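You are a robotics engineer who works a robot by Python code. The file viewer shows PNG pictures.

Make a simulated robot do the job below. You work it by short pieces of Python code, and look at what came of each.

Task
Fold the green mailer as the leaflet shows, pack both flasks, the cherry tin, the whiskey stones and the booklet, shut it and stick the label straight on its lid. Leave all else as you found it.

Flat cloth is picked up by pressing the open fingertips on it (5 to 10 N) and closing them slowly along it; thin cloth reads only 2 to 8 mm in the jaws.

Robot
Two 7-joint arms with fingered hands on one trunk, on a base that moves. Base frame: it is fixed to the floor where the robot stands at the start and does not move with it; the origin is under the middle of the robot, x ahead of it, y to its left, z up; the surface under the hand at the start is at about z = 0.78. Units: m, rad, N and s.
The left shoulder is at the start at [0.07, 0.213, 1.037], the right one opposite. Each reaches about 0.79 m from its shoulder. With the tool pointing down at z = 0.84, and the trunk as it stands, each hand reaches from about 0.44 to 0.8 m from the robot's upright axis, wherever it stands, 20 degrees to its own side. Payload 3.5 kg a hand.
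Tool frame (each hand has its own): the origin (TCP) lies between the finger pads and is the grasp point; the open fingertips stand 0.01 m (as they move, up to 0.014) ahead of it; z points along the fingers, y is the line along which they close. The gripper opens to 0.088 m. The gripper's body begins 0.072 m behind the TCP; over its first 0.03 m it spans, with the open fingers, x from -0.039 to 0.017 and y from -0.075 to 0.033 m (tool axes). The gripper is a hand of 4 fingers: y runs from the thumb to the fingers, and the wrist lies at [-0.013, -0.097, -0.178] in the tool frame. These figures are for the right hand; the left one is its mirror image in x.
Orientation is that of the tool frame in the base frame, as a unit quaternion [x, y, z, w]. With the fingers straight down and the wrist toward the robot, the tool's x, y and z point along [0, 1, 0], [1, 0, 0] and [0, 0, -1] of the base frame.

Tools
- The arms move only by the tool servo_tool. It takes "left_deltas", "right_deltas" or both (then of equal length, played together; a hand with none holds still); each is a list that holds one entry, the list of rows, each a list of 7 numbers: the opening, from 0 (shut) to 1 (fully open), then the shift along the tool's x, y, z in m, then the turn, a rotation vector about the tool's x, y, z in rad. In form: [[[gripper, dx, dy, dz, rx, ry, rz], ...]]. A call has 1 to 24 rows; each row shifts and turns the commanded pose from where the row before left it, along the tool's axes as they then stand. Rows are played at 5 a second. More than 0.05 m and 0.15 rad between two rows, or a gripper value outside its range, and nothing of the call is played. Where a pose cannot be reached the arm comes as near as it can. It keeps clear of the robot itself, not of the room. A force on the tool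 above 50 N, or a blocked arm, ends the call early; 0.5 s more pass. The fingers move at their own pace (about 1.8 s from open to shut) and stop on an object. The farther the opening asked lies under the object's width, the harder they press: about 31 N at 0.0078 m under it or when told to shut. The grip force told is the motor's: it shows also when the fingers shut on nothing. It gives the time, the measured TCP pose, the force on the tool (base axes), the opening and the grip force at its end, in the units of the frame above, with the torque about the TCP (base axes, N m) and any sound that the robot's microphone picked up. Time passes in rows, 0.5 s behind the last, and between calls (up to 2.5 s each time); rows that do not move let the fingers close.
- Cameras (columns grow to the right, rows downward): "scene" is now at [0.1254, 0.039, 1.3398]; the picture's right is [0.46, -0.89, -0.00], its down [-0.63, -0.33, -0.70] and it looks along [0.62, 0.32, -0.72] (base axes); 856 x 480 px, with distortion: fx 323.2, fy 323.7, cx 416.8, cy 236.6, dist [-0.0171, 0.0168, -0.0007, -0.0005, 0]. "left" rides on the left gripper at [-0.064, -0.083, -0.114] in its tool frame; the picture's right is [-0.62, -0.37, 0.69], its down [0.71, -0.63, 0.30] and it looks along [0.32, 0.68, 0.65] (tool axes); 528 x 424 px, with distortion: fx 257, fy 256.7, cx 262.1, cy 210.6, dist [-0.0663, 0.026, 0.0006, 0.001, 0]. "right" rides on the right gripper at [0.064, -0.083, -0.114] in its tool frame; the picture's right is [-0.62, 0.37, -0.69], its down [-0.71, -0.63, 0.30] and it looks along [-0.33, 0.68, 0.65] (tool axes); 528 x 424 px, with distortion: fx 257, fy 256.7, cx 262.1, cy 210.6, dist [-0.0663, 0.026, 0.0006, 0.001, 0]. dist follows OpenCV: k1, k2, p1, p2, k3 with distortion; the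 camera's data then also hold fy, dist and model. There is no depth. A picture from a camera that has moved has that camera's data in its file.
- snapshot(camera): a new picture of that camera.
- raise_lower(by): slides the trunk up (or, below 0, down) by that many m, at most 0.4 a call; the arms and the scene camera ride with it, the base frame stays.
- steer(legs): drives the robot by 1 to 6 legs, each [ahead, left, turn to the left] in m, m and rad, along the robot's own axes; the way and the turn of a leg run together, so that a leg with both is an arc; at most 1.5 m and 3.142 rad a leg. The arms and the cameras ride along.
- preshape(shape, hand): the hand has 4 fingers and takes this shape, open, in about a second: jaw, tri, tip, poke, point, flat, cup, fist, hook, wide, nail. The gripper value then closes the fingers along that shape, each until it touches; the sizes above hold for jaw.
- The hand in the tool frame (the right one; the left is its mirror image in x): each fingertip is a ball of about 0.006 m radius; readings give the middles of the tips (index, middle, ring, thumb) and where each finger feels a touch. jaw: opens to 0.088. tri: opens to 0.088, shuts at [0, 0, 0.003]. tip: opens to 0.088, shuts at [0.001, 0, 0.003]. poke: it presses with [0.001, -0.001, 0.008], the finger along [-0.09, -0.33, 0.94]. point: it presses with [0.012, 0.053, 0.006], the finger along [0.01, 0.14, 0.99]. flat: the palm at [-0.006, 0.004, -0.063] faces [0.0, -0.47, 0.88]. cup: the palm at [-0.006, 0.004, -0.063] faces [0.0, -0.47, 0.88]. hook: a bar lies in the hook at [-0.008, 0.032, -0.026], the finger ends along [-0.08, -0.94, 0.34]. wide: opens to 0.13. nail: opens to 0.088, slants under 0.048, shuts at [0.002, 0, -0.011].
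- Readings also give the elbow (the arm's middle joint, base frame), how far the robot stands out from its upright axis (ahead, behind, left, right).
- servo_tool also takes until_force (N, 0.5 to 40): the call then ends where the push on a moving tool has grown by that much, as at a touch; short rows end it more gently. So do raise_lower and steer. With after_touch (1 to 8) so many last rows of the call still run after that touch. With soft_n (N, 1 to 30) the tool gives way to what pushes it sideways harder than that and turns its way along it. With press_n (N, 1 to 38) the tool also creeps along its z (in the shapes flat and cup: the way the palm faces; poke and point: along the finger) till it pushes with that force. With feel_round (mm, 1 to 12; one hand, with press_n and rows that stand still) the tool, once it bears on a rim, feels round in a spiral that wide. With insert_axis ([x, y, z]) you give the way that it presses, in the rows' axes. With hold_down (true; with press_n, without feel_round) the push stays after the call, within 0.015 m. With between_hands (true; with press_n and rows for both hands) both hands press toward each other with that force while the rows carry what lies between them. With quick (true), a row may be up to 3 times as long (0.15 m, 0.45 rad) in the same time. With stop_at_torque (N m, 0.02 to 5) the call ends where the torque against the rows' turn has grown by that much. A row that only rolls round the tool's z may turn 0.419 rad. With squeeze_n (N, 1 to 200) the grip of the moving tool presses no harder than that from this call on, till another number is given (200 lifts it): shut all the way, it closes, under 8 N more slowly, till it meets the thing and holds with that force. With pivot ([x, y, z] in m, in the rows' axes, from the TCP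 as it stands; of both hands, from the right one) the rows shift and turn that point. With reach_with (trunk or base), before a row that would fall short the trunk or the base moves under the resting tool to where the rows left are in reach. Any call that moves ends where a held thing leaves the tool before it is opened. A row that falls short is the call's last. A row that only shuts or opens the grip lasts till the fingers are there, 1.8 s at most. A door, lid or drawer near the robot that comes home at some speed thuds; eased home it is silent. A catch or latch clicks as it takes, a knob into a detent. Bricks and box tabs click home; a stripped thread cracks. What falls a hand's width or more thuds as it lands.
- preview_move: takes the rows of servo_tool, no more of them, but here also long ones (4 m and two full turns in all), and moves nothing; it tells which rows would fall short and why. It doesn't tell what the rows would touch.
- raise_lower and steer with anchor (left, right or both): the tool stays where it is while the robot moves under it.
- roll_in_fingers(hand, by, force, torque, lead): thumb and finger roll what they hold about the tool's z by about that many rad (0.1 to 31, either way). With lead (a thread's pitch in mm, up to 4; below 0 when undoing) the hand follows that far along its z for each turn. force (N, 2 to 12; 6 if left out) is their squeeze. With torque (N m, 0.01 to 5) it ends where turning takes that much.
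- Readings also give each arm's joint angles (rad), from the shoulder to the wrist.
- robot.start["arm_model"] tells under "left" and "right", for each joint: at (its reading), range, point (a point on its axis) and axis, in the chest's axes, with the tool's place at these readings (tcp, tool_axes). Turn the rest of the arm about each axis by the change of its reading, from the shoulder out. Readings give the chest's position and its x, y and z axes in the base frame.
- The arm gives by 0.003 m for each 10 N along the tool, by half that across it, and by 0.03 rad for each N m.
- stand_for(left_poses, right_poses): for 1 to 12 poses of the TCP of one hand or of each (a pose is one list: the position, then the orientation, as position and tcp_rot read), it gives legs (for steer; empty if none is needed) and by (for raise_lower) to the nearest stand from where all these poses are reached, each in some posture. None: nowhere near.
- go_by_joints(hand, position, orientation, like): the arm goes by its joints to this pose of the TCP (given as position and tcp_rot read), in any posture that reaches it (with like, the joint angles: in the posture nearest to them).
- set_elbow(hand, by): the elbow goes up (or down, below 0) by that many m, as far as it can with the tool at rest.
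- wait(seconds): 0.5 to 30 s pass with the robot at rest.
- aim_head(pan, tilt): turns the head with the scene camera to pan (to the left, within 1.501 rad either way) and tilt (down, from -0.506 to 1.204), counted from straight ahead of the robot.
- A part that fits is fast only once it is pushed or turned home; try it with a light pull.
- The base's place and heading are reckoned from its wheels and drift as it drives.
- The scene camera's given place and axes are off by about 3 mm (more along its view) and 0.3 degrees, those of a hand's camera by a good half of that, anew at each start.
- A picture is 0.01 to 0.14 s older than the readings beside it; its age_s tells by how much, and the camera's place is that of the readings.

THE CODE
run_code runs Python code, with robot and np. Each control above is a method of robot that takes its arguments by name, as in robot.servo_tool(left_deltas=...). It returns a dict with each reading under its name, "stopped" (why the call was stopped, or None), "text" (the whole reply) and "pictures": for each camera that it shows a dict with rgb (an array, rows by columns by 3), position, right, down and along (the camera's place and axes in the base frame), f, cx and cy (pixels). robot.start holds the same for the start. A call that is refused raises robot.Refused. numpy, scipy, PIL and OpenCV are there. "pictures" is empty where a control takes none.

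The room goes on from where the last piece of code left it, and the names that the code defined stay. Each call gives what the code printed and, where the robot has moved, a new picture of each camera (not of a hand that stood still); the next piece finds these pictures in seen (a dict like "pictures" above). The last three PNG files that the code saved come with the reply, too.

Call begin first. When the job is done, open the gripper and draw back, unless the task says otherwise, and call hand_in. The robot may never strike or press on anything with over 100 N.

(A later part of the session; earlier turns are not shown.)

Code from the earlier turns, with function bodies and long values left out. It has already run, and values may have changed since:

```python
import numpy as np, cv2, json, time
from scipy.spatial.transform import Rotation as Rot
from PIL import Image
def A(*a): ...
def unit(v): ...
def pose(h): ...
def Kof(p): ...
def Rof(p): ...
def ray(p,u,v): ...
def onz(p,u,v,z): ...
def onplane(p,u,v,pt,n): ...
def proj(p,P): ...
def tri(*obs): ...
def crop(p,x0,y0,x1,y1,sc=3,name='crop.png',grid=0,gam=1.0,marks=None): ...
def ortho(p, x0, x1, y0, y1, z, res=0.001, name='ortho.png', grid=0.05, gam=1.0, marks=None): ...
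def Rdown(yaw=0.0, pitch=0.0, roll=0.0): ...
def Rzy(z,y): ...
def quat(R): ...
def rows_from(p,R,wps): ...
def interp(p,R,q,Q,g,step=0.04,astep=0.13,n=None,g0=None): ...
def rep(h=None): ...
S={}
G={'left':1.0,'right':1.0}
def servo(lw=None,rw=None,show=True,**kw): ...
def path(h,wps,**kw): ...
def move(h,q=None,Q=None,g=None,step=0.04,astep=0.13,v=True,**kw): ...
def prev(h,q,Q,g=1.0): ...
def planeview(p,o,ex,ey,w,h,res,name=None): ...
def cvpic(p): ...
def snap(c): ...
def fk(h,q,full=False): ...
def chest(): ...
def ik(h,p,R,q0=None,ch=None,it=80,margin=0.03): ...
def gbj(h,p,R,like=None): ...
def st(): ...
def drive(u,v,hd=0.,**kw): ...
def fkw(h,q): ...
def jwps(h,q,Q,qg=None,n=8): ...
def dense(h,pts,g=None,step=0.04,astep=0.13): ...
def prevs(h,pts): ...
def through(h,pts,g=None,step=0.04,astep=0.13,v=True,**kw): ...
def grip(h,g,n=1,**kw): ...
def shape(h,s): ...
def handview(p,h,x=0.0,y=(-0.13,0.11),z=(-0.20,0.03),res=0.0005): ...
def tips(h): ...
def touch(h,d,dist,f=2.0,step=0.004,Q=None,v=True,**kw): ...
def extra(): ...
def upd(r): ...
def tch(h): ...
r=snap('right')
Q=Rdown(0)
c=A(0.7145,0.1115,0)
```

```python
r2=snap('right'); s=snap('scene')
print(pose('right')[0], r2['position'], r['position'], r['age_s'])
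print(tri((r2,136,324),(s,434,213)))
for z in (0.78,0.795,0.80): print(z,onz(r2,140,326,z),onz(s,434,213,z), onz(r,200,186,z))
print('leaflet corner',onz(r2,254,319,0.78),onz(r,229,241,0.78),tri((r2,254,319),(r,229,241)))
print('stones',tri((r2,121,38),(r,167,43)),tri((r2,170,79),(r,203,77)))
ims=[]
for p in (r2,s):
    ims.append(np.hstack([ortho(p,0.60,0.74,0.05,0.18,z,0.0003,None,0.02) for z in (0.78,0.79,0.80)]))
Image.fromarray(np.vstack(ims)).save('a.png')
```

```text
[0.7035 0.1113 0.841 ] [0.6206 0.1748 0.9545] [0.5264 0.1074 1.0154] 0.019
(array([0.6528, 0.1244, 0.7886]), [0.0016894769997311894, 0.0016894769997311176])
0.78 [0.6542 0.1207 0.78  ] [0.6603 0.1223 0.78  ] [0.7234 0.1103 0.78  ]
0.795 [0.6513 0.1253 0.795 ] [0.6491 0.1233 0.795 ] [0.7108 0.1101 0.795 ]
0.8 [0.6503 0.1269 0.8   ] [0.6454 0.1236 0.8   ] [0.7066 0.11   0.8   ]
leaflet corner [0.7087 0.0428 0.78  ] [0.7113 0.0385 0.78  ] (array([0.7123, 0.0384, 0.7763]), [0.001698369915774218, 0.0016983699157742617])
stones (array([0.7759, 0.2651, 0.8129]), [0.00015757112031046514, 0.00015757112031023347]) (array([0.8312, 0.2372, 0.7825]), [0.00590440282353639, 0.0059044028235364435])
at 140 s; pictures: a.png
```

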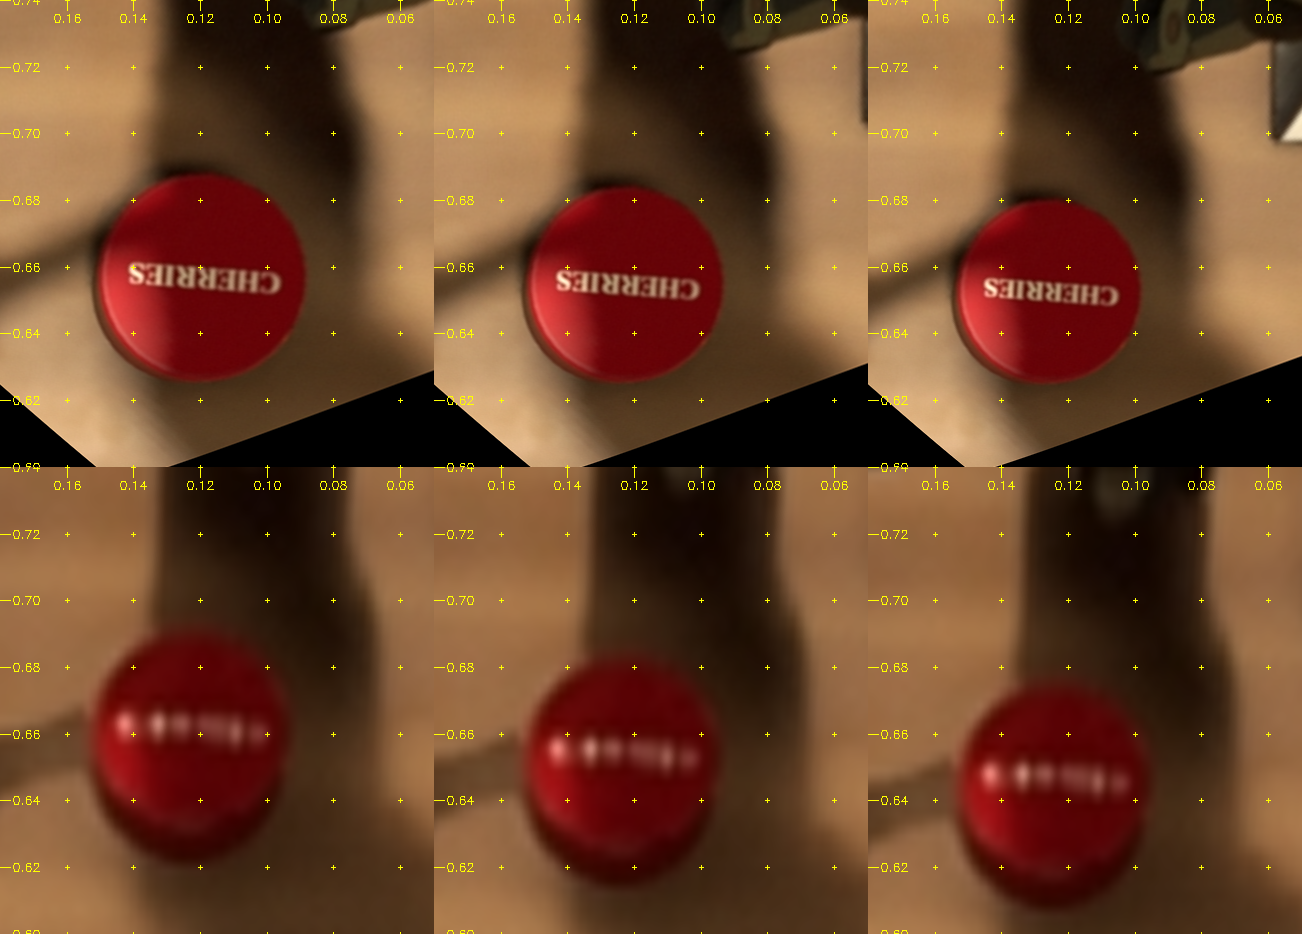

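```python
Q=Rdown(0); c=A(0.654,0.126,0)
move('right',c+A(0,0,0.85),Q,g=1.0); grip('right',1.0)
move('right',c+A(0,0,0.815),Q,step=0.02)
r=touch('right',[0,0,-1],pose('right')[0][2]-0.7915,3.0,step=0.004); print(S['right_touch'],tips('right'))
```

```text
right at [0.654  0.1264 0.8489] err mm [ 0.   0.4 -1.1] ang 0.1 F [ 0.5396 -0.3298  0.9   ] w 0.0816 
right at [0.6557 0.1258 0.8153] err mm [ 1.7 -0.2  0.3] ang 0.0 F [ 0.3747 -0.5997 -0.1   ] w 0.0816 
right touch -> [0.655  0.1256 0.7908] F [ 0.4272 -0.817  -0.2   ] | None
None [[0.7007 0.13   0.7881]
 [0.7056 0.1172 0.7881]
 [0.7049 0.102  0.7899]
 [0.6045 0.1259 0.7893]]
at 144 s; pictures: scene, right
```

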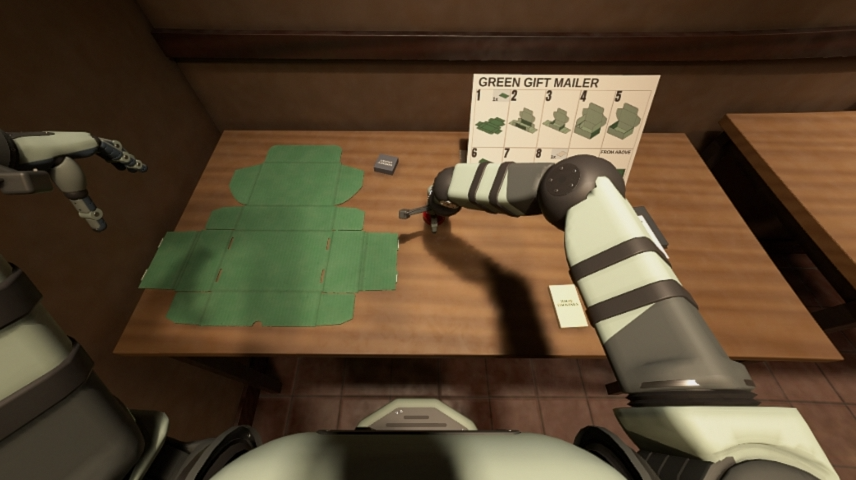

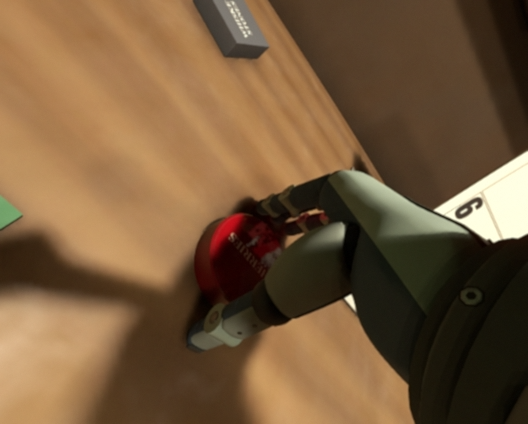

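```python
grip('right',0.0,squeeze_n=12); rep('right'); print(S['right_touch'])
move('right',c+A(0,0,0.84),Q,step=0.012)
print(S['right_touch'])
if 0.04<S['right_grip_width']<0.065:
    move('right',[0.60,0.08,0.85],Q,step=0.025)
    move('right',[0.58,-0.17,0.84],Q,step=0.025)
    move('right',[0.58,-0.17,0.80],Q,step=0.015)
    touch('right',[0,0,-1],0.015,2.0,step=0.002)
    grip('right',0.9); rep('right')
    move('right',[0.58,-0.17,0.90],Q,step=0.02)
    move('right',[0.55,0.05,0.90],Rdown(0),g=1.0)
    # test the spot of the early touch, now empty
    c=A(0.7145,0.1115,0)
    move('right',[0.66,0.11,0.87],Q); move('right',c+A(0,0,0.83),Q); move('right',c+A(0,0,0.815),Q)
    touch('right',[0,0,-1],pose('right')[0][2]-0.7925,3.0,step=0.004); print(S['right_touch'],S['right_joint angles'])
```

```text
right p [0.6552 0.1256 0.7911] q [ 0.7072  0.707  -0.0001  0.001 ] F [-0.3523 -0.6371  0.3   ] M [ 0.0052 -0.0217 -0.01  ] w 0.0579 gf 12.2 jaw
[[0.0049, 0.0309, -0.0078], [-0.0082, 0.0315, 0.0044], None, [0.001, -0.0241, 0.003]]
right at [0.6545 0.1265 0.84  ] err mm [0.5 0.5 0. ] ang 0.1 F [-0.5097  0.015  -0.1   ] w 0.0568 
[[0.0053, 0.0309, -0.0062], [-0.0088, 0.0313, 0.0042], None, [0.0001, -0.0255, 0.0025]]
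right at [0.6004 0.0786 0.8501] err mm [ 0.4 -1.4  0.1] ang 0.7 F [-0.1949  0.045  -0.7   ] w 0.0569 
right at [ 0.5796 -0.1691  0.8407] err mm [-0.4  0.9  0.7] ang 0.3 F [-0.5247 -0.4946 -0.9   ] w 0.0567 
right at [ 0.5802 -0.1708  0.7987] err mm [ 0.2 -0.8 -1.3] ang 0.4 F [-0.4347 -0.1049  0.    ] w 0.0567 
   >> stopped in row 6 (right hand) : the force on the tool changed by as much as was asked; the commanded pose now lies on the row's line, as far along as the tool got
right touch -> [ 0.5806 -0.1721  0.7914] F [-0.4048 -0.4197  0.2   ] | stopped in row 6 (right hand): the force on the tool changed by as much as was asked; the commanded pose now lies on the row's line, as far along as the tool got
right p [ 0.5802 -0.1721  0.7916] q [ 0.7096  0.7046 -0.0009 -0.0011] F [-0.1573  0.6521 -1.    ] M [ 0.0367 -0.0187  0.    ] w 0.0815 gf 0.1 jaw
right at [ 0.5783 -0.167   0.9001] err mm [-1.7  3.   0.1] ang 0.1 F [-0.727  -0.0374 -1.1   ] w 0.0805 
right at [0.5486 0.0503 0.9004] err mm [-1.4  0.3  0.4] ang 0.1 F [-0.6521 -0.1573 -0.7   ] w 0.0874 
right at [0.6625 0.1097 0.8705] err mm [ 2.5 -0.3  0.5] ang 0.4 F [-0.4571  1.1318  0.7   ] w 0.0872 
right at [0.7144 0.1115 0.8295] err mm [-0.1  0.  -0.5] ang 0.5 F [-0.1348  0.7495  0.5   ] w 0.0872 
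right at [0.7141 0.1115 0.8153] err mm [-0.4  0.   0.3] ang 0.5 F [ 0.7195 -0.8845 -0.6   ] w 0.0872 
right touch -> [0.7146 0.1115 0.7912] F [-0.0675 -0.2923 -0.6   ] | None
None [1.524, -0.126, 0.606, 0.682, 0.522, -0.051, -0.363]
at 167 s; pictures: scene, right
```

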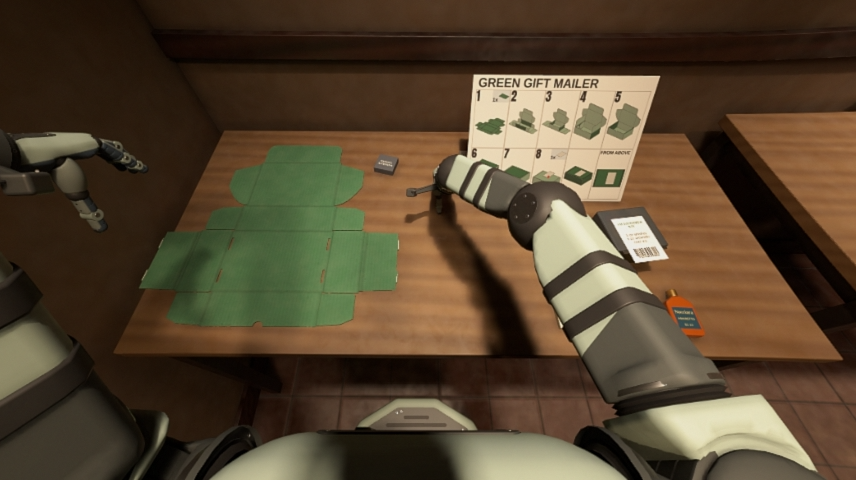

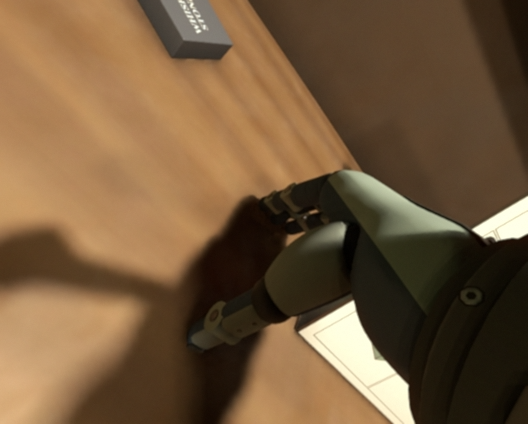

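```python
move('right',[0.66,0.11,0.88],Rdown(0))
move('right',[0.52,0.05,0.92],Rdown(70))
Q=Rdown(125,25); print(ik('right',[0.5,0.1,0.92],Q)[:3])
if prevs('right',[(A(0.5,0.1,0.92),Q)]): move('right',[0.5,0.1,0.92],Q)
r=snap('right'); crop(r,0,0,528,424,2,'a.png',grid=40,gam=0.5)
print(r['position'],r['along'])
```

```text
right at [0.657  0.1094 0.8815] err mm [-3.  -0.6  1.5] ang 0.5 F [-0.7195  0.8845  0.4   ] w 0.0872 
right at [0.5227 0.0507 0.9191] err mm [ 2.7  0.7 -0.9] ang 0.4 F [-0.3223  0.3823  0.    ] w 0.0872 
(array([ 1.7224,  0.4035,  0.7073,  1.1921, -0.3285, -1.3139, -1.8518]), 1.4617066017103438e-05, 6.23043028866581e-05)
every row is in reach
right at [0.4994 0.101  0.9197] err mm [-0.6  1.  -0.3] ang 0.2 F [ 0.2998 -0.4797  0.5   ] w 0.0872 
[ 0.5175 -0.0396  0.9886] [-0.2441  0.9211 -0.3031]
at 174 s; pictures: scene, right, a.png
```

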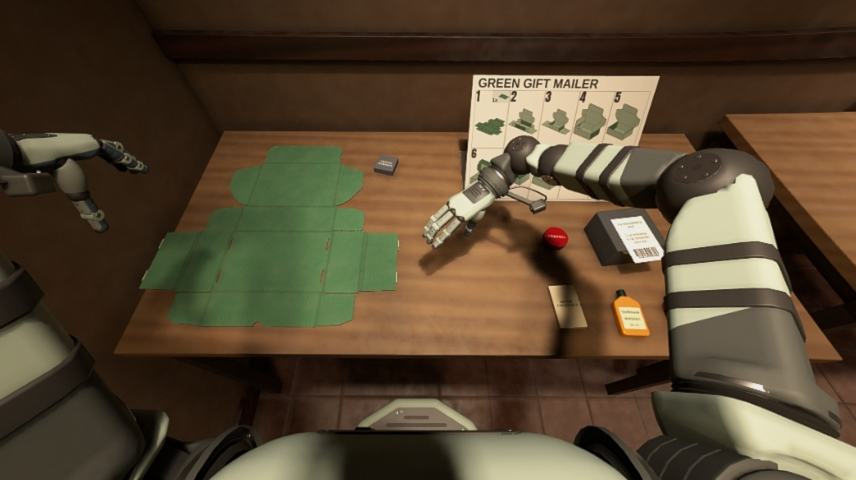

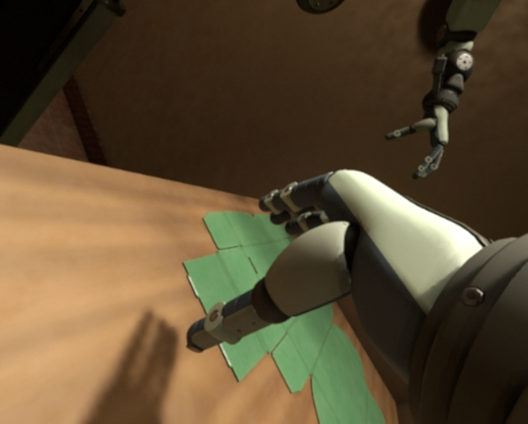

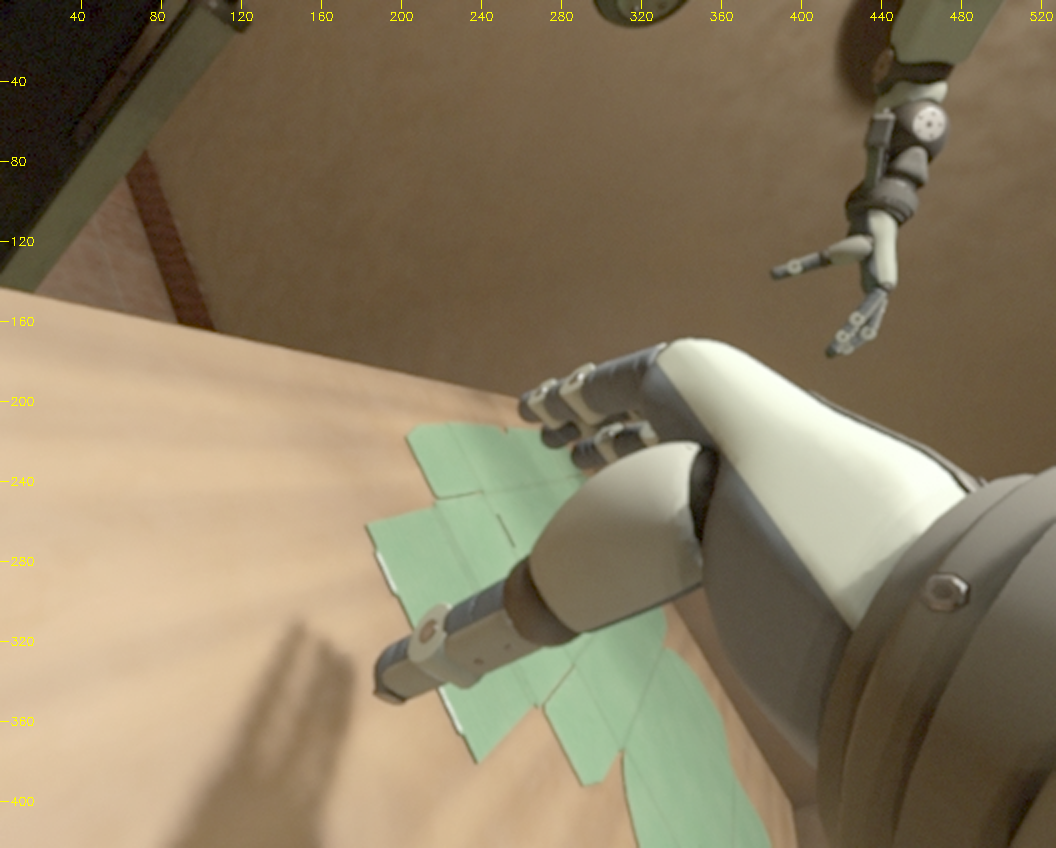

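```python
for uv in [(20,143),(65,88),(123,12)]:
    print([onplane(r,*uv,A(0,v,0),A(0,1,0)) for v in (0.17,0.25)])
move('right',[0.48,0.02,0.95],Rdown(60,10))
move('right',[0.45,-0.05,0.95],Rdown(20,0))
move('left',[0.62,0.42,0.98],Rdown(-15,0))
drive(0.13,0.10,0.0)
print(ik('left',[0.825,0.253,0.795],Rdown(-15))[:3])
move('left',[0.77,0.32,0.90],Rdown(-15,0))
l=snap('left'); s=snap('scene')
ims=[]
for p in (l,s):
    ims.append(np.hstack([ortho(p,0.76,0.90,0.19,0.32,z,0.0003,None,0.02) for z in (0.78,0.80,0.81)]))
Image.fromarray(np.vstack(ims)).save('a.png')
```

```text
[array([0.1392, 0.17  , 0.6194]), array([-0.0052,  0.25  ,  0.4785])]
[array([0.144 , 0.17  , 0.7525]), array([0.0014, 0.25  , 0.6624])]
[array([0.1404, 0.17  , 0.8903]), array([-0.0035,  0.25  ,  0.8527])]
right at [0.4799 0.0195 0.9518] err mm [-0.1 -0.5  1.8] ang 0.3 F [0.1199 0.0749 0.3   ] w 0.0872 
right at [ 0.4515 -0.0493  0.9488] err mm [ 1.5  0.7 -1.2] ang 0.4 F [-0.1649 -0.2698  0.7   ] w 0.0872 
left at [0.6196 0.4182 0.9812] err mm [-0.4 -1.8  1.2] ang 0.3 F [-0.8094  0.4948 -0.2   ] w 0.0875 
left p [0.718  0.3523 0.9828] q [ 0.7939  0.608  -0.001  -0.0001] F [ 0.3449  1.0493 -0.5   ] M [ 0.0172 -0.0142  0.01  ] w 0.0875 gf 0.1 jaw
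right p [ 0.549  -0.1165  0.9505] q [0.5734 0.8193 0.0007 0.0031] F [0.  0.  0.4] M [ 0.012   0.0075 -0.01  ] w 0.0872 gf 0.0 jaw
base [ 0.1312  0.1006 -0.0029] chest [0.1346 0.1013 1.1686] out [0.652, 0.265, 0.347, 0.5] elb [0.4466 0.2674 1.3287] [ 0.3266 -0.3231  1.3316]
qL [2.229, -0.229, -0.695, 1.646, -0.859, 0.059, -0.038] qR [2.609, 0.82, 0.278, 2.409, 0.424, 0.337, -0.757]
(array([ 1.5439, -0.1597, -0.5007,  0.6933, -0.4431, -0.1102,  0.3068]), 2.9642504853408856e-05, 0.00011729121921205575)
left at [0.7693 0.3185 0.8974] err mm [-0.7 -1.5 -2.6] ang 0.3 F [-0.3598 -0.2248 -0.4   ] w 0.0877
at 184 s; pictures: scene, right, left, a.png
```

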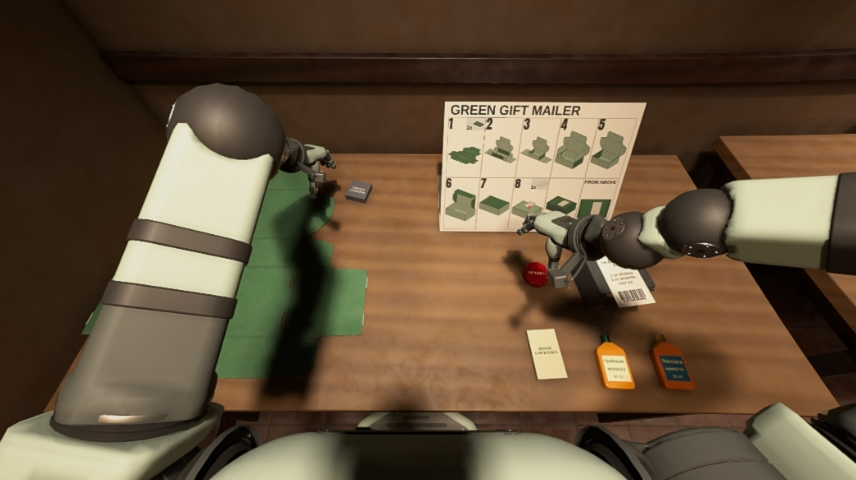

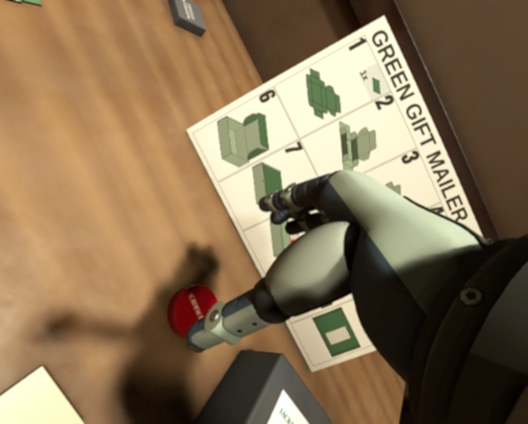

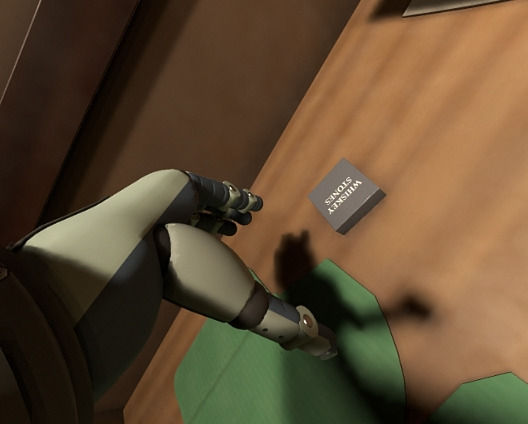

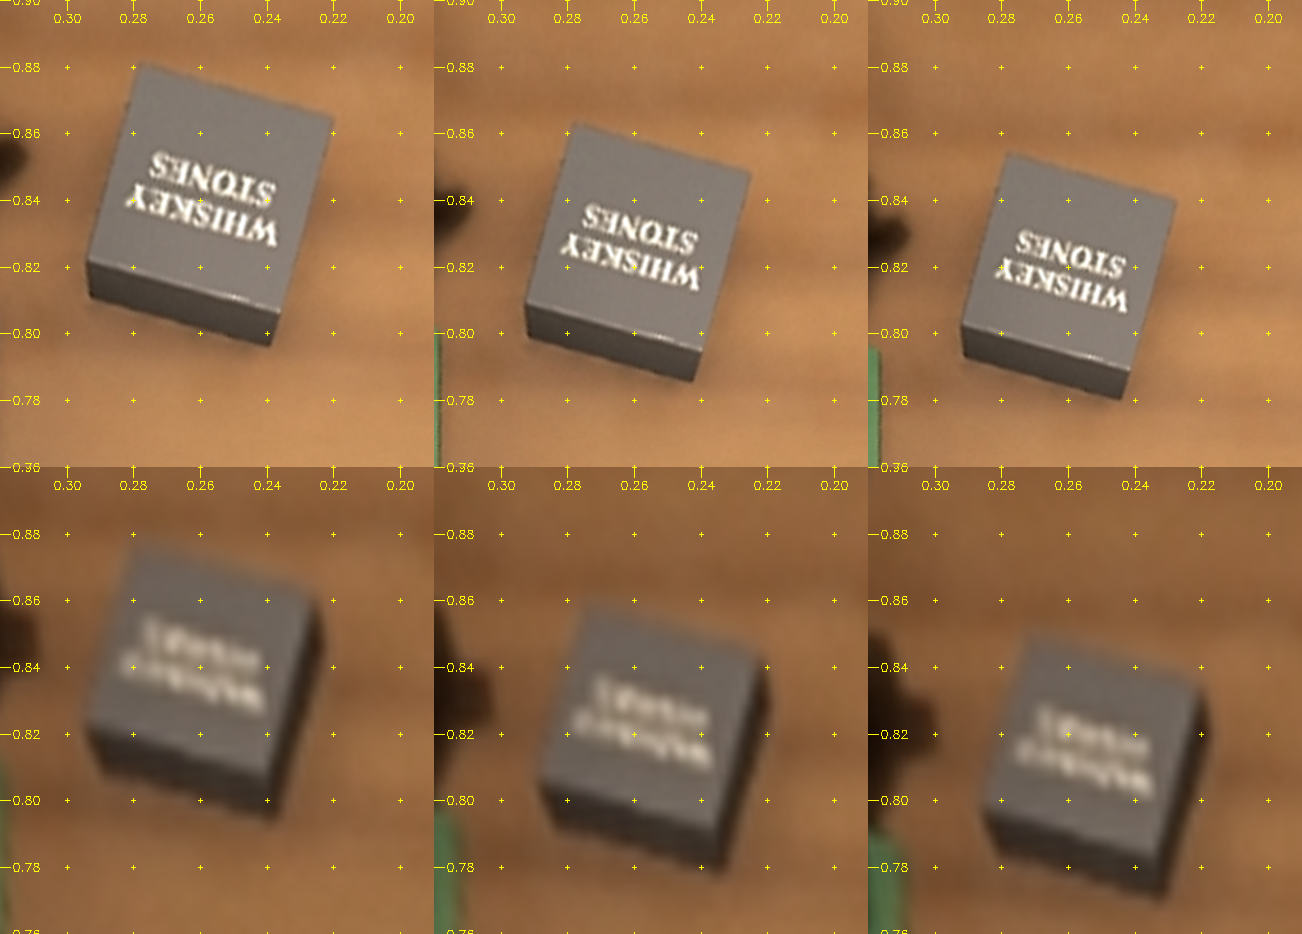

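```python
Q=Rdown(-15.5); c=A(0.830,0.259,0)-Q[:,0]*0.004
move('left',c+A(0,0,0.85),Q)
move('left',c+A(0,0,0.818),Q,step=0.02)
r=touch('left',[0,0,-1],pose('left')[0][2]-0.7925,3.0,step=0.004); print(S['left_touch'])
if not r['stopped']:
    grip('left',0.0,squeeze_n=12); rep('left'); print(S['left_touch'])
    move('left',c+A(-0.01,0,0.85),Q,step=0.012); print(S['left_touch'])
```

```text
left at [0.8315 0.2562 0.8521] err mm [2.6 1.1 2.1] ang 0.3 F [-0.1649 -0.2698 -0.3   ] w 0.0877 
left at [0.8272 0.2556 0.8181] err mm [-1.7  0.5  0.1] ang 0.3 F [ 0.0749 -0.1199  0.1   ] w 0.0877 
left touch -> [0.8267 0.2547 0.7914] F [-0.6371  0.3523 -0.2   ] | None
None
left p [0.8267 0.2545 0.7914] q [0.7956 0.6058 0.0008 0.0021] F [-0.5173 -0.9069 -0.2   ] M [ 0.009  0.039 -0.01 ] w 0.0513 gf 11.6 jaw
[[-0.0051, 0.0279, 0.0031], [0.009, 0.0281, 0.0025], [0.0232, 0.0285, 0.0002], [-0.0006, -0.0278, 0.0028]]
left at [0.8193 0.2559 0.8502] err mm [0.4 0.8 0.2] ang 0.4 F [ 0.3224  0.9519 -1.2   ] w 0.052 
[[-0.0051, 0.0282, 0.0037], [0.009, 0.0283, 0.0028], [0.0232, 0.0281, 0.0001], [0.0001, -0.0275, 0.0026]]
at 193 s; pictures: scene, left
```

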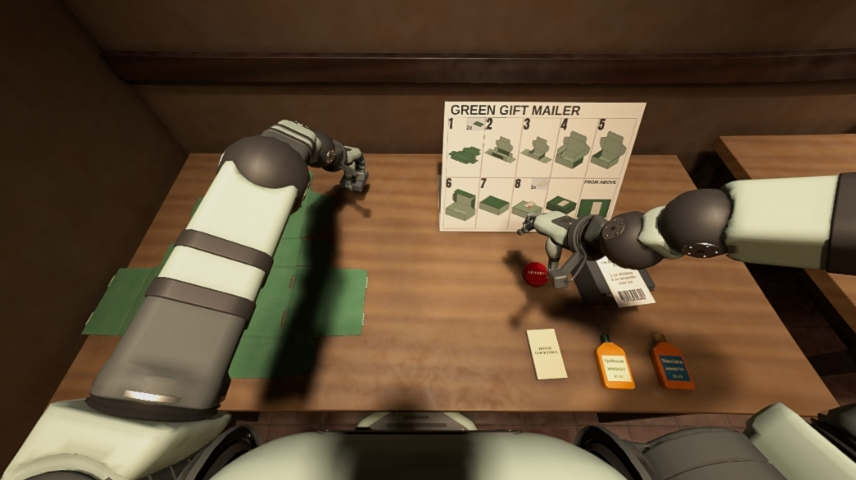

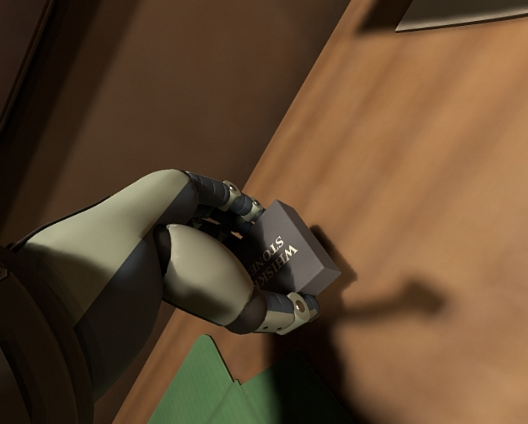

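```python
move('right',[0.55,-0.25,1.0],Rdown(15,0))
move('left',[0.63,0.22,0.87],Rdown(-60),step=0.03)
Q=Rdown(-90)
move('left',[0.635,0.14,0.86],Q,step=0.03)
drive(0.13,-0.10,0.0)
move('left',[0.635,-0.085,0.85],Q,step=0.03)
move('left',[0.635,-0.085,0.802],Q,step=0.015)
touch('left',[0,0,-1],0.016,2.0,step=0.002)
grip('left',0.85); rep('left')
move('left',[0.63,-0.085,0.90],Q,step=0.02)
move('left',[0.58,0.15,0.98],Rdown(-30),g=1.0)
```

```text
right at [ 0.5511 -0.2494  0.9988] err mm [ 1.1  0.6 -1.2] ang 0.4 F [ 0.7945  0.3297 -0.1   ] w 0.0872 
left at [0.6309 0.2185 0.8712] err mm [ 0.9 -1.5  1.2] ang 0.5 F [ 0.1649  0.2698 -1.6   ] w 0.0514 
left at [0.6328 0.14   0.8605] err mm [-2.2  0.   0.5] ang 0.3 F [-0.0749  0.1199 -1.6   ] w 0.0514 
left p [ 0.634  -0.0563  0.8591] q [ 1.      0.0009  0.0001 -0.001 ] F [ 0.2923 -0.0675 -1.6   ] M [0.0045 0.0195 0.01  ] w 0.0514 gf 11.9 jaw
right p [ 0.5511 -0.4462  0.9996] q [ 0.6095  0.7928  0.0001 -0.001 ] F [ 0.5921 -0.5472  0.1   ] M [-0.0172  0.0142  0.01  ] w 0.0872 gf 0.0 jaw
base [ 0.1316 -0.0965  0.0001] chest [ 0.1347 -0.0967  1.1684] out [0.565, 0.265, 0.275, 0.575] elb [0.4831 0.0577 1.2528] [ 0.2295 -0.6039  1.1807]
qL [1.963, -0.222, -0.23, 1.403, -0.984, -0.26, -1.011] qR [2.972, 1.552, 0.468, 2.192, 1.203, 0.051, -1.183]
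left at [ 0.635  -0.0849  0.8495] err mm [ 0.   0.1 -0.5] ang 0.2 F [-0.0824  0.5322 -0.6   ] w 0.0514 
left at [ 0.6349 -0.0851  0.804 ] err mm [-0.1 -0.1  2. ] ang 0.2 F [ 0.045   0.1949 -0.8   ] w 0.0514 
   >> stopped in row 7 (left hand) : the force on the tool changed by as much as was asked; the commanded pose now lies on the row's line, as far along as the tool got
left touch -> [ 0.6346 -0.0863  0.7921] F [0.2849 0.3448 0.1   ] | stopped in row 7 (left hand): the force on the tool changed by as much as was asked; the commanded pose now lies on the row's line, as far along as the tool got
left p [ 0.6345 -0.0862  0.792 ] q [ 1.      0.0009  0.0001 -0.001 ] F [ 0.4347  0.1049 -0.3   ] M [-0.051   0.0015  0.03  ] w 0.0767 gf 0.1 jaw
left at [ 0.63   -0.0837  0.9007] err mm [0.  1.3 0.7] ang 0.5 F [0.772  0.2323 0.7   ] w 0.0767 
left at [0.5796 0.1489 0.9805] err mm [-0.4 -1.1  0.5] ang 0.2 F [-0.4197  0.4048 -0.1   ] w 0.085
at 210 s; pictures: scene, right, left
```

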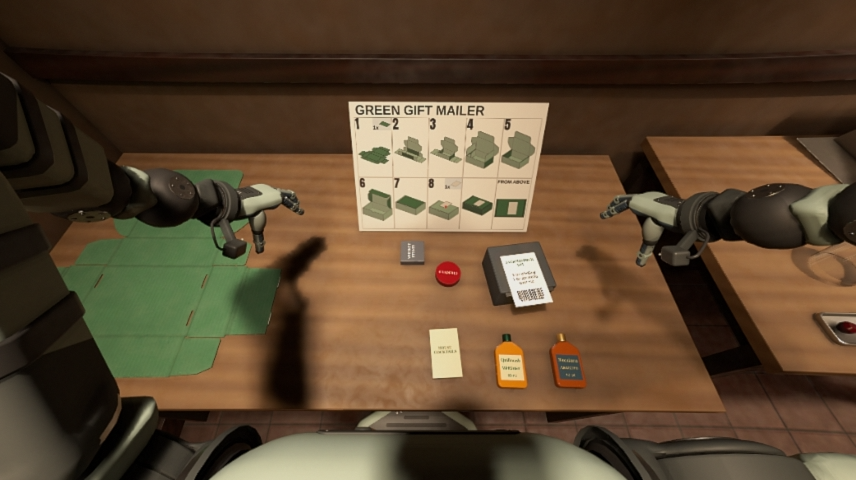

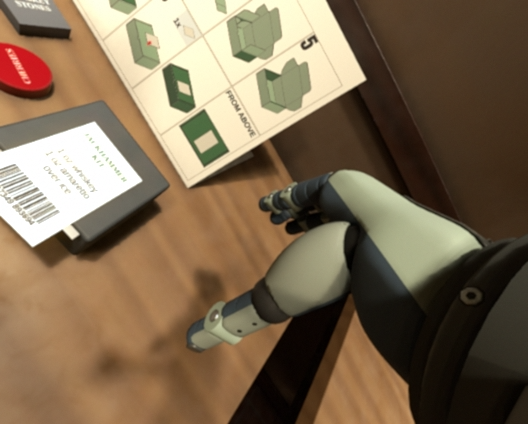

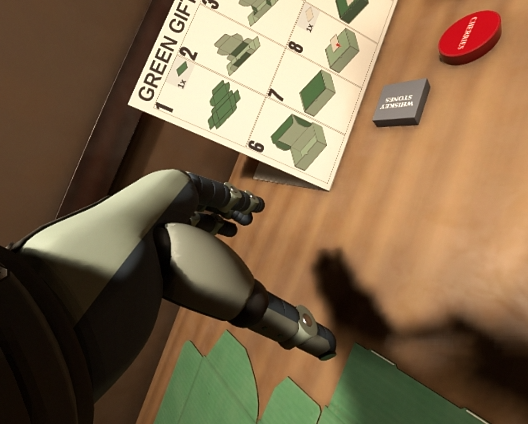

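```python
lib6=r'''
CMD={}
def sync(h=None):
    for k in ([h] if h else ['left','right']): CMD[k]=pose(k)
def cmd(h): return CMD[h][0].copy(),CMD[h][1].copy()
LOG=[]
def servo(lw=None,rw=None,**kw):
    a={}
    if lw is not None: a['left_deltas']=[rows_from(*cmd('left'),lw)]
    if rw is not None: a['right_deltas']=[rows_from(*cmd('right'),rw)]
    r=upd(robot.servo_tool(**a,**kw))
    for h,w in (('left',lw),('right',rw)):
        if w is None: continue
        G[h]=w[-1][2]; CMD[h]=(np.asarray(w[-1][0],float),w[-1][1])
        p,R=pose(h); e=np.linalg.norm(p-CMD[h][0]); ea=np.linalg.norm(Rot.from_matrix(R.T@CMD[h][1]).as_rotvec())
        if r['stopped'] or any(k in kw for k in('press_n','soft_n','reach_with')) : sync(h)
        elif e>0.012 or ea>0.08: print('  !! %s off by %.1f mm %.1f deg'%(h,e*1000,np.degrees(ea)), r['text'].split('\n')[-1]); sync(h)
    return r
def report(h,q,Q,r):
    p,R=pose(h); print(h,'at',p,'err',np.round((p-q)*1000,1),'%.1f deg'%np.degrees(np.linalg.norm(Rot.from_matrix(R.T@Q).as_rotvec())),'F',np.round(S[h+'_contact_force'],1),'w',S[h+'_grip_width'],('T '+str({k:list(map(float,v)) for k,v in tch(h).items()})) if tch(h) else '','STOP: '+str(r['stopped'])[:70] if r['stopped'] else '')
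def dense(h,pts,g=None,step=0.04,astep=0.13):
    p,R=cmd(h); w=[]; g=G[h] if g is None else g
    for it in pts:
        q,Q=it[0],it[1]; gg=it[2] if len(it)>2 else g
        w+=interp(p,R,q,Q,gg,step,astep); p,R=np.asarray(q,float),Q
    return w
def through(h,pts,g=None,step=0.04,astep=0.13,v=True,**kw):
    r=path(h,dense(h,pts,g,step,astep),**kw)
    if v: report(h,np.asarray(pts[-1][0],float),pts[-1][1],r)
    return r
def move(h,q=None,Q=None,g=None,step=0.04,astep=0.13,v=True,**kw):
    p,R=cmd(h)
    return through(h,[(p if q is None else np.asarray(q,float),R if Q is None else Q)],g,step,astep,v,**kw)
def rel(h,d,**kw): return move(h,cmd(h)[0]+np.asarray(d,float),**kw)
def grip(h,g,n=1,**kw):
    p,R=cmd(h); return path(h,[(p,R,g)]*n,**kw)
def touch(h,d,dist,f=2.0,step=0.004,**kw):
    return rel(h,unit(d)*dist,step=step,until_force=f,**kw)
def both(lpts,rpts,step=0.04,astep=0.13,v=True,**kw):
    # equal-length waypoint lists, played together
    lw=[];rw=[]; pl,Rl=cmd('left'); pr,Rr=cmd('right')
    for a,b in zip(lpts,rpts):
        ga=a[2] if len(a)>2 else G['left']; gb=b[2] if len(b)>2 else G['right']
        n=max(len(interp(pl,Rl,a[0],a[1],0,step,astep)),len(interp(pr,Rr,b[0],b[1],0,step,astep)))
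        lw+=interp(pl,Rl,a[0],a[1],ga,n=n); rw+=interp(pr,Rr,b[0],b[1],gb,n=n)
        pl,Rl=np.asarray(a[0],float),a[1]; pr,Rr=np.asarray(b[0],float),b[1]
    for i in range(0,len(lw),24):
        r=servo(lw[i:i+24],rw[i:i+24],**kw)
        if r['stopped']: break
    if v: report('left',pl,Rl,r); report('right',pr,Rr,r)
    return r
_drive0=drive
def drive(*a,**k):
    r=_drive0(*a,**k); sync(); return r
def trunk(by,**k):
    r=upd(robot.raise_lower(by=by,**k)); sync(); return r
_gbj0=gbj
def gbj(h,*a,**k):
    r=_gbj0(h,*a,**k); sync(h); return r
def wait(s=1.0): return upd(robot.wait(seconds=s))
def head(pan,tilt): return upd(robot.aim_head(pan=pan,tilt=tilt))
def prevs(h,pts):
    r=robot.preview_move(**{h+'_deltas':[rows_from(*cmd(h),[(np.asarray(a[0],float),a[1],G[h]) for a in pts])]}); t=r['text'].split('\n')[0]
    if not t.startswith('every'): print(t)
    return t.startswith('every')
'''
open('lib6.py','w').write(lib6); exec(lib6); sync()
drive(0.02,0.2,0.0)
move('left',[0.50,0.50,0.95],Rdown(0))
move('left',[0.52,0.48,0.92],Rdown(0))
move('left',[0.50,0.50,0.95],Rdown(0))
move('right',[0.45,0.0,0.98],Rdown(15))
```

```text
left p [0.4698 0.4404 0.9809] q [0.8646 0.5025 0.     0.    ] F [-0.2923  0.0675  0.    ] M [-0.0075  0.012   0.    ] w 0.085 gf 0.1 jaw
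right p [ 0.441  -0.1539  1.001 ] q [ 0.6095  0.7928  0.0001 -0.001 ] F [-0.2473  0.2624  0.4   ] M [ 0.0382  0.0322 -0.01  ] w 0.0872 gf 0.1 jaw
base [0.0227 0.196  0.0031] chest [0.0234 0.1948 1.1721] out [0.514, 0.265, 0.382, 0.573] elb [0.2701 0.4389 1.4056] [ 0.1202 -0.3119  1.1837]
qL [2.585, 0.058, -0.487, 2.215, -0.705, 0.051, -0.791] qR [2.967, 1.557, 0.463, 2.189, 1.196, 0.058, -1.192]
left at [0.4995 0.4998 0.9501] err [-0.5 -0.2  0.1] 0.3 deg F [-1.   0.6 -0.1] w 0.085  
left at [0.5203 0.4782 0.9203] err [ 0.3 -1.8  0.3] 0.2 deg F [ 0.3  0.3 -0.2] w 0.085  
left at [0.5006 0.4994 0.9484] err [ 0.6 -0.6 -1.6] 0.3 deg F [-0.3  0.3 -0.2] w 0.085  
right at [0.4491 0.0002 0.9774] err [-0.9  0.2 -2.6] 0.3 deg F [-0.6  1.  -0.5] w 0.0872
at 217 s; pictures: scene, right, left
```

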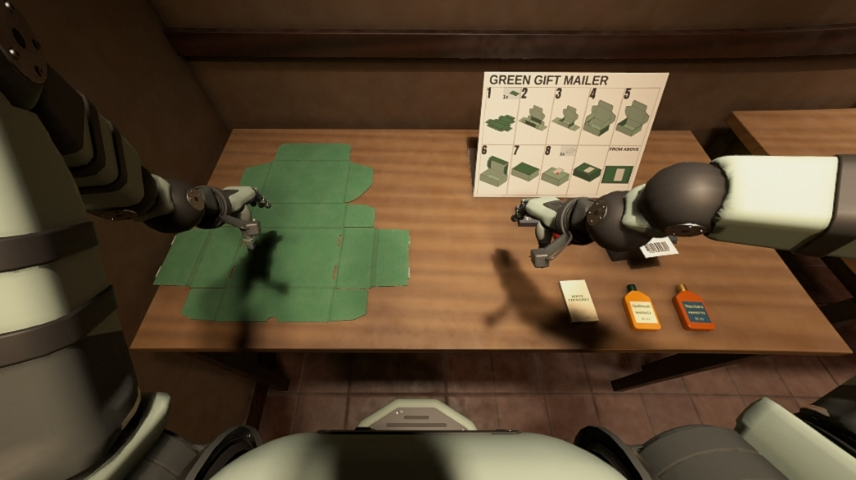

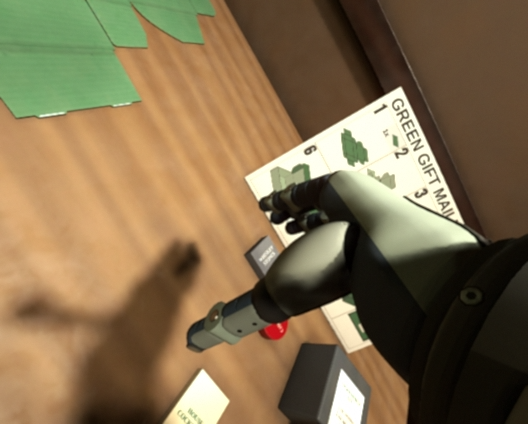

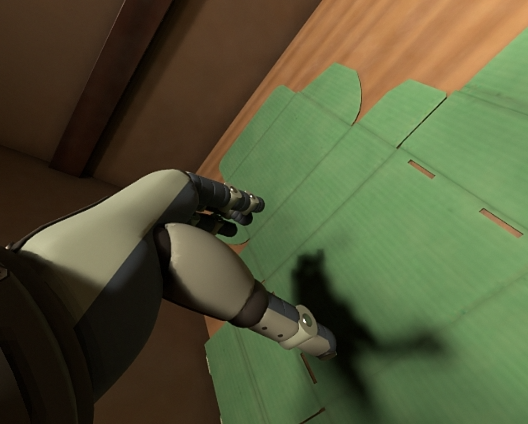

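```python
Q=Rdown(0,1.0)
move('left',[0.555,0.505,0.82],Q)
touch('left',[0,0,-1],0.035,2.0,step=0.003)
r=grip('left',1.0,n=5,press_n=6); report('left',*cmd('left'),r)
p,R=cmd('left')
r=move('left',p+A(-0.01,-0.05,0),step=0.01,press_n=6)
l=snap('left'); ortho(l,0.3,0.95,0.1,0.7,0.782,0.0007,'a.png',0.05)
```

```text
left at [0.5569 0.5053 0.8186] err [ 1.9  0.3 -1.4] 0.2 deg F [-0.7  1.2 -0.5] w 0.085  
   >> stopped in row 12 (left hand) : the force on the tool changed by as much as was asked; the commanded pose now lies on the row's line, as far along as the tool got
left at [0.5567 0.504  0.7914] err [ 1.7 -1.   6.4] 0.1 deg F [0.8 0.2 0.3] w 0.0871  STOP: stopped in row 12 (left hand): the force on the tool changed by as muc
left at [0.5565 0.5046 0.7902] err [0. 0. 0.] 0.0 deg F [-2.2 -1.1  6.7] w 0.0816 T {'M': [0.6089, 0.5127, 0.782], 'T': [0.5059, 0.5044, 0.7816]} 
left at [0.5465 0.4568 0.7913] err [0.  2.2 1.1] 0.3 deg F [1.3 1.1 7.6] w 0.0786 T {'M': [0.5998, 0.4642, 0.7828], 'T': [0.4943, 0.4536, 0.7825]}
at 225 s; pictures: scene, left, a.png
```

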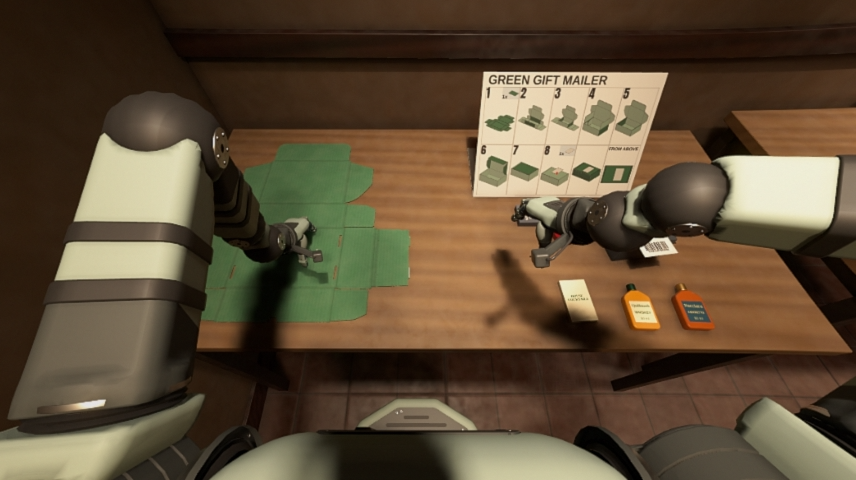

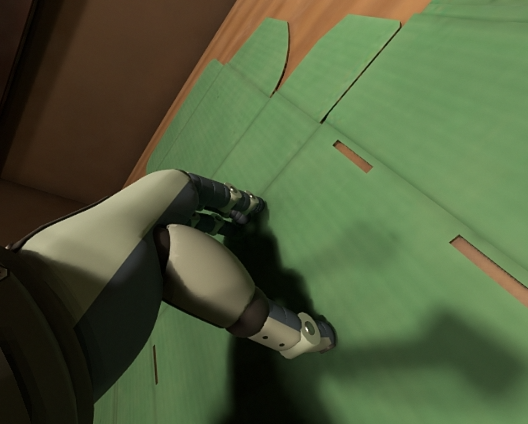

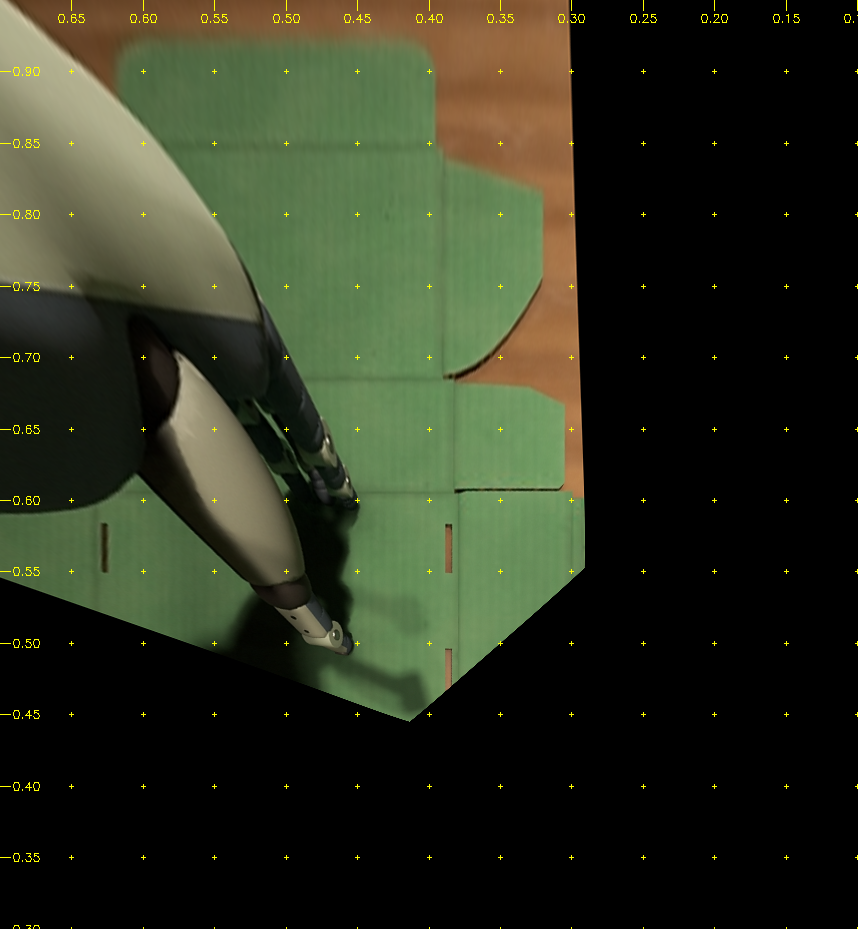

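```python
rel('left',[0,0,0.06])
shape('left','flat'); shape('right','flat'); wait(0.5)
print(S['left_fingertips'],S['right_fingertips'])
def tipoff(h,i=1): return np.array(S[h+'_fingertips'][i])
def at(P,Q,off): return np.asarray(P,float)-Q@np.asarray(off,float)
FL={'left':A(0.0089,0.0893,-0.0159),'right':A(-0.0089,0.0893,-0.0159)}
QL=Rdown(-15,12); QR=Rdown(30,12)
both([(at([0.58,0.57,0.83],QL,FL['left']),QL)],[(at([0.58,0.36,0.86],QR,FL['right']),QR)])
move('right',at([0.58,0.36,0.80],QR,FL['right']),QR,step=0.02)
move('left',at([0.58,0.57,0.80],QL,FL['left']),QL,step=0.02)
touch('left',[0,0,-1],0.025,2.0,step=0.003)
touch('right',[0,0,-1],0.025,2.0,step=0.003)
st()
```

```text
left at [0.545  0.4556 0.8472] err [-1.5 -1.2 -4.1] 0.5 deg F [ 0.2 -0.4  0.1] w 0.087  
[[-0.0094, 0.0773, -0.0159], [0.0086, 0.089, -0.0158], [0.0268, 0.0801, -0.017], [-0.0349, 0.0464, -0.0388]] [[0.0088, 0.0789, -0.017], [-0.0094, 0.0864, -0.0124], [-0.0271, 0.0826, -0.0199], [0.034, 0.0471, -0.0394]]
left at [0.4941 0.5808 0.7921] err [-2.4 -2.4 -3.8] 0.8 deg F [ 1.  -0.3 -0.1] w 0.0  
right at [0.5025 0.326  0.8244] err [-0.3  0.3 -1.5] 0.1 deg F [-0.9 -0.3 -0.1] w 0.0002  
right at [0.5024 0.3235 0.7638] err [-0.4 -2.2 -2.1] 0.2 deg F [-0.7  0.1  0.3] w 0.0002  
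left at [0.4927 0.5822 0.7627] err [-3.8 -1.  -3.2] 0.2 deg F [ 0.4  0.7 -1.1] w 0.0  
   >> stopped in row 5 (left hand) : the force on the tool changed by as much as was asked; the commanded pose now lies on the row's line, as far along as the tool got
left at [0.4955 0.5797 0.7534] err [-1.  -3.5 12.5] 0.2 deg F [ 0.3 -0.3  0.6] w 0.0 T {'I': [0.5646, 0.552, 0.7837], 'M': [0.5783, 0.5675, 0.7821]} STOP: stopped in row 5 (left hand): the force on the tool changed by as much
   >> stopped in row 5 (right hand) : the force on the tool changed by as much as was asked; the commanded pose now lies on the row's line, as far along as the tool got
right at [0.504  0.3234 0.756 ] err [ 1.2 -2.3 15.1] 0.1 deg F [ 0.5 -0.7  0.1] w 0.0002 T {'M': [0.5806, 0.3569, 0.7825]} STOP: stopped in row 5 (right hand): the force on the tool changed by as muc
left p [0.4958 0.5799 0.7538] q [0.788  0.6069 0.0631 0.0827] F [0.1125 0.4872 0.4   ] M [-0.0135 -0.0585  0.    ] w 0.0 gf 0.2 flat
right p [0.504  0.3234 0.756 ] q [0.4976 0.8611 0.0907 0.0516] F [ 0.5471 -0.7421  0.1   ] M [-0.0135 -0.0585 -0.03  ] w 0.0002 gf 0.0 flat
STOPPED: stopped in row 5 (right hand): the force on the tool changed by as much as was asked; the commanded pose now lies on the row's line, as far along as the tool got
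base [0.0227 0.1961 0.0031] chest [0.0254 0.1962 1.1714] out [0.571, 0.265, 0.528, 0.274] elb [0.3382 0.5691 1.171 ] [0.3765 0.0649 1.1393]
qL [1.67, 0.536, -0.415, 1.571, -1.021, 0.49, -0.941] qR [1.532, -0.218, 0.726, 1.445, 0.342, 0.726, -0.529]
at 239 s; pictures: scene, right, left
```

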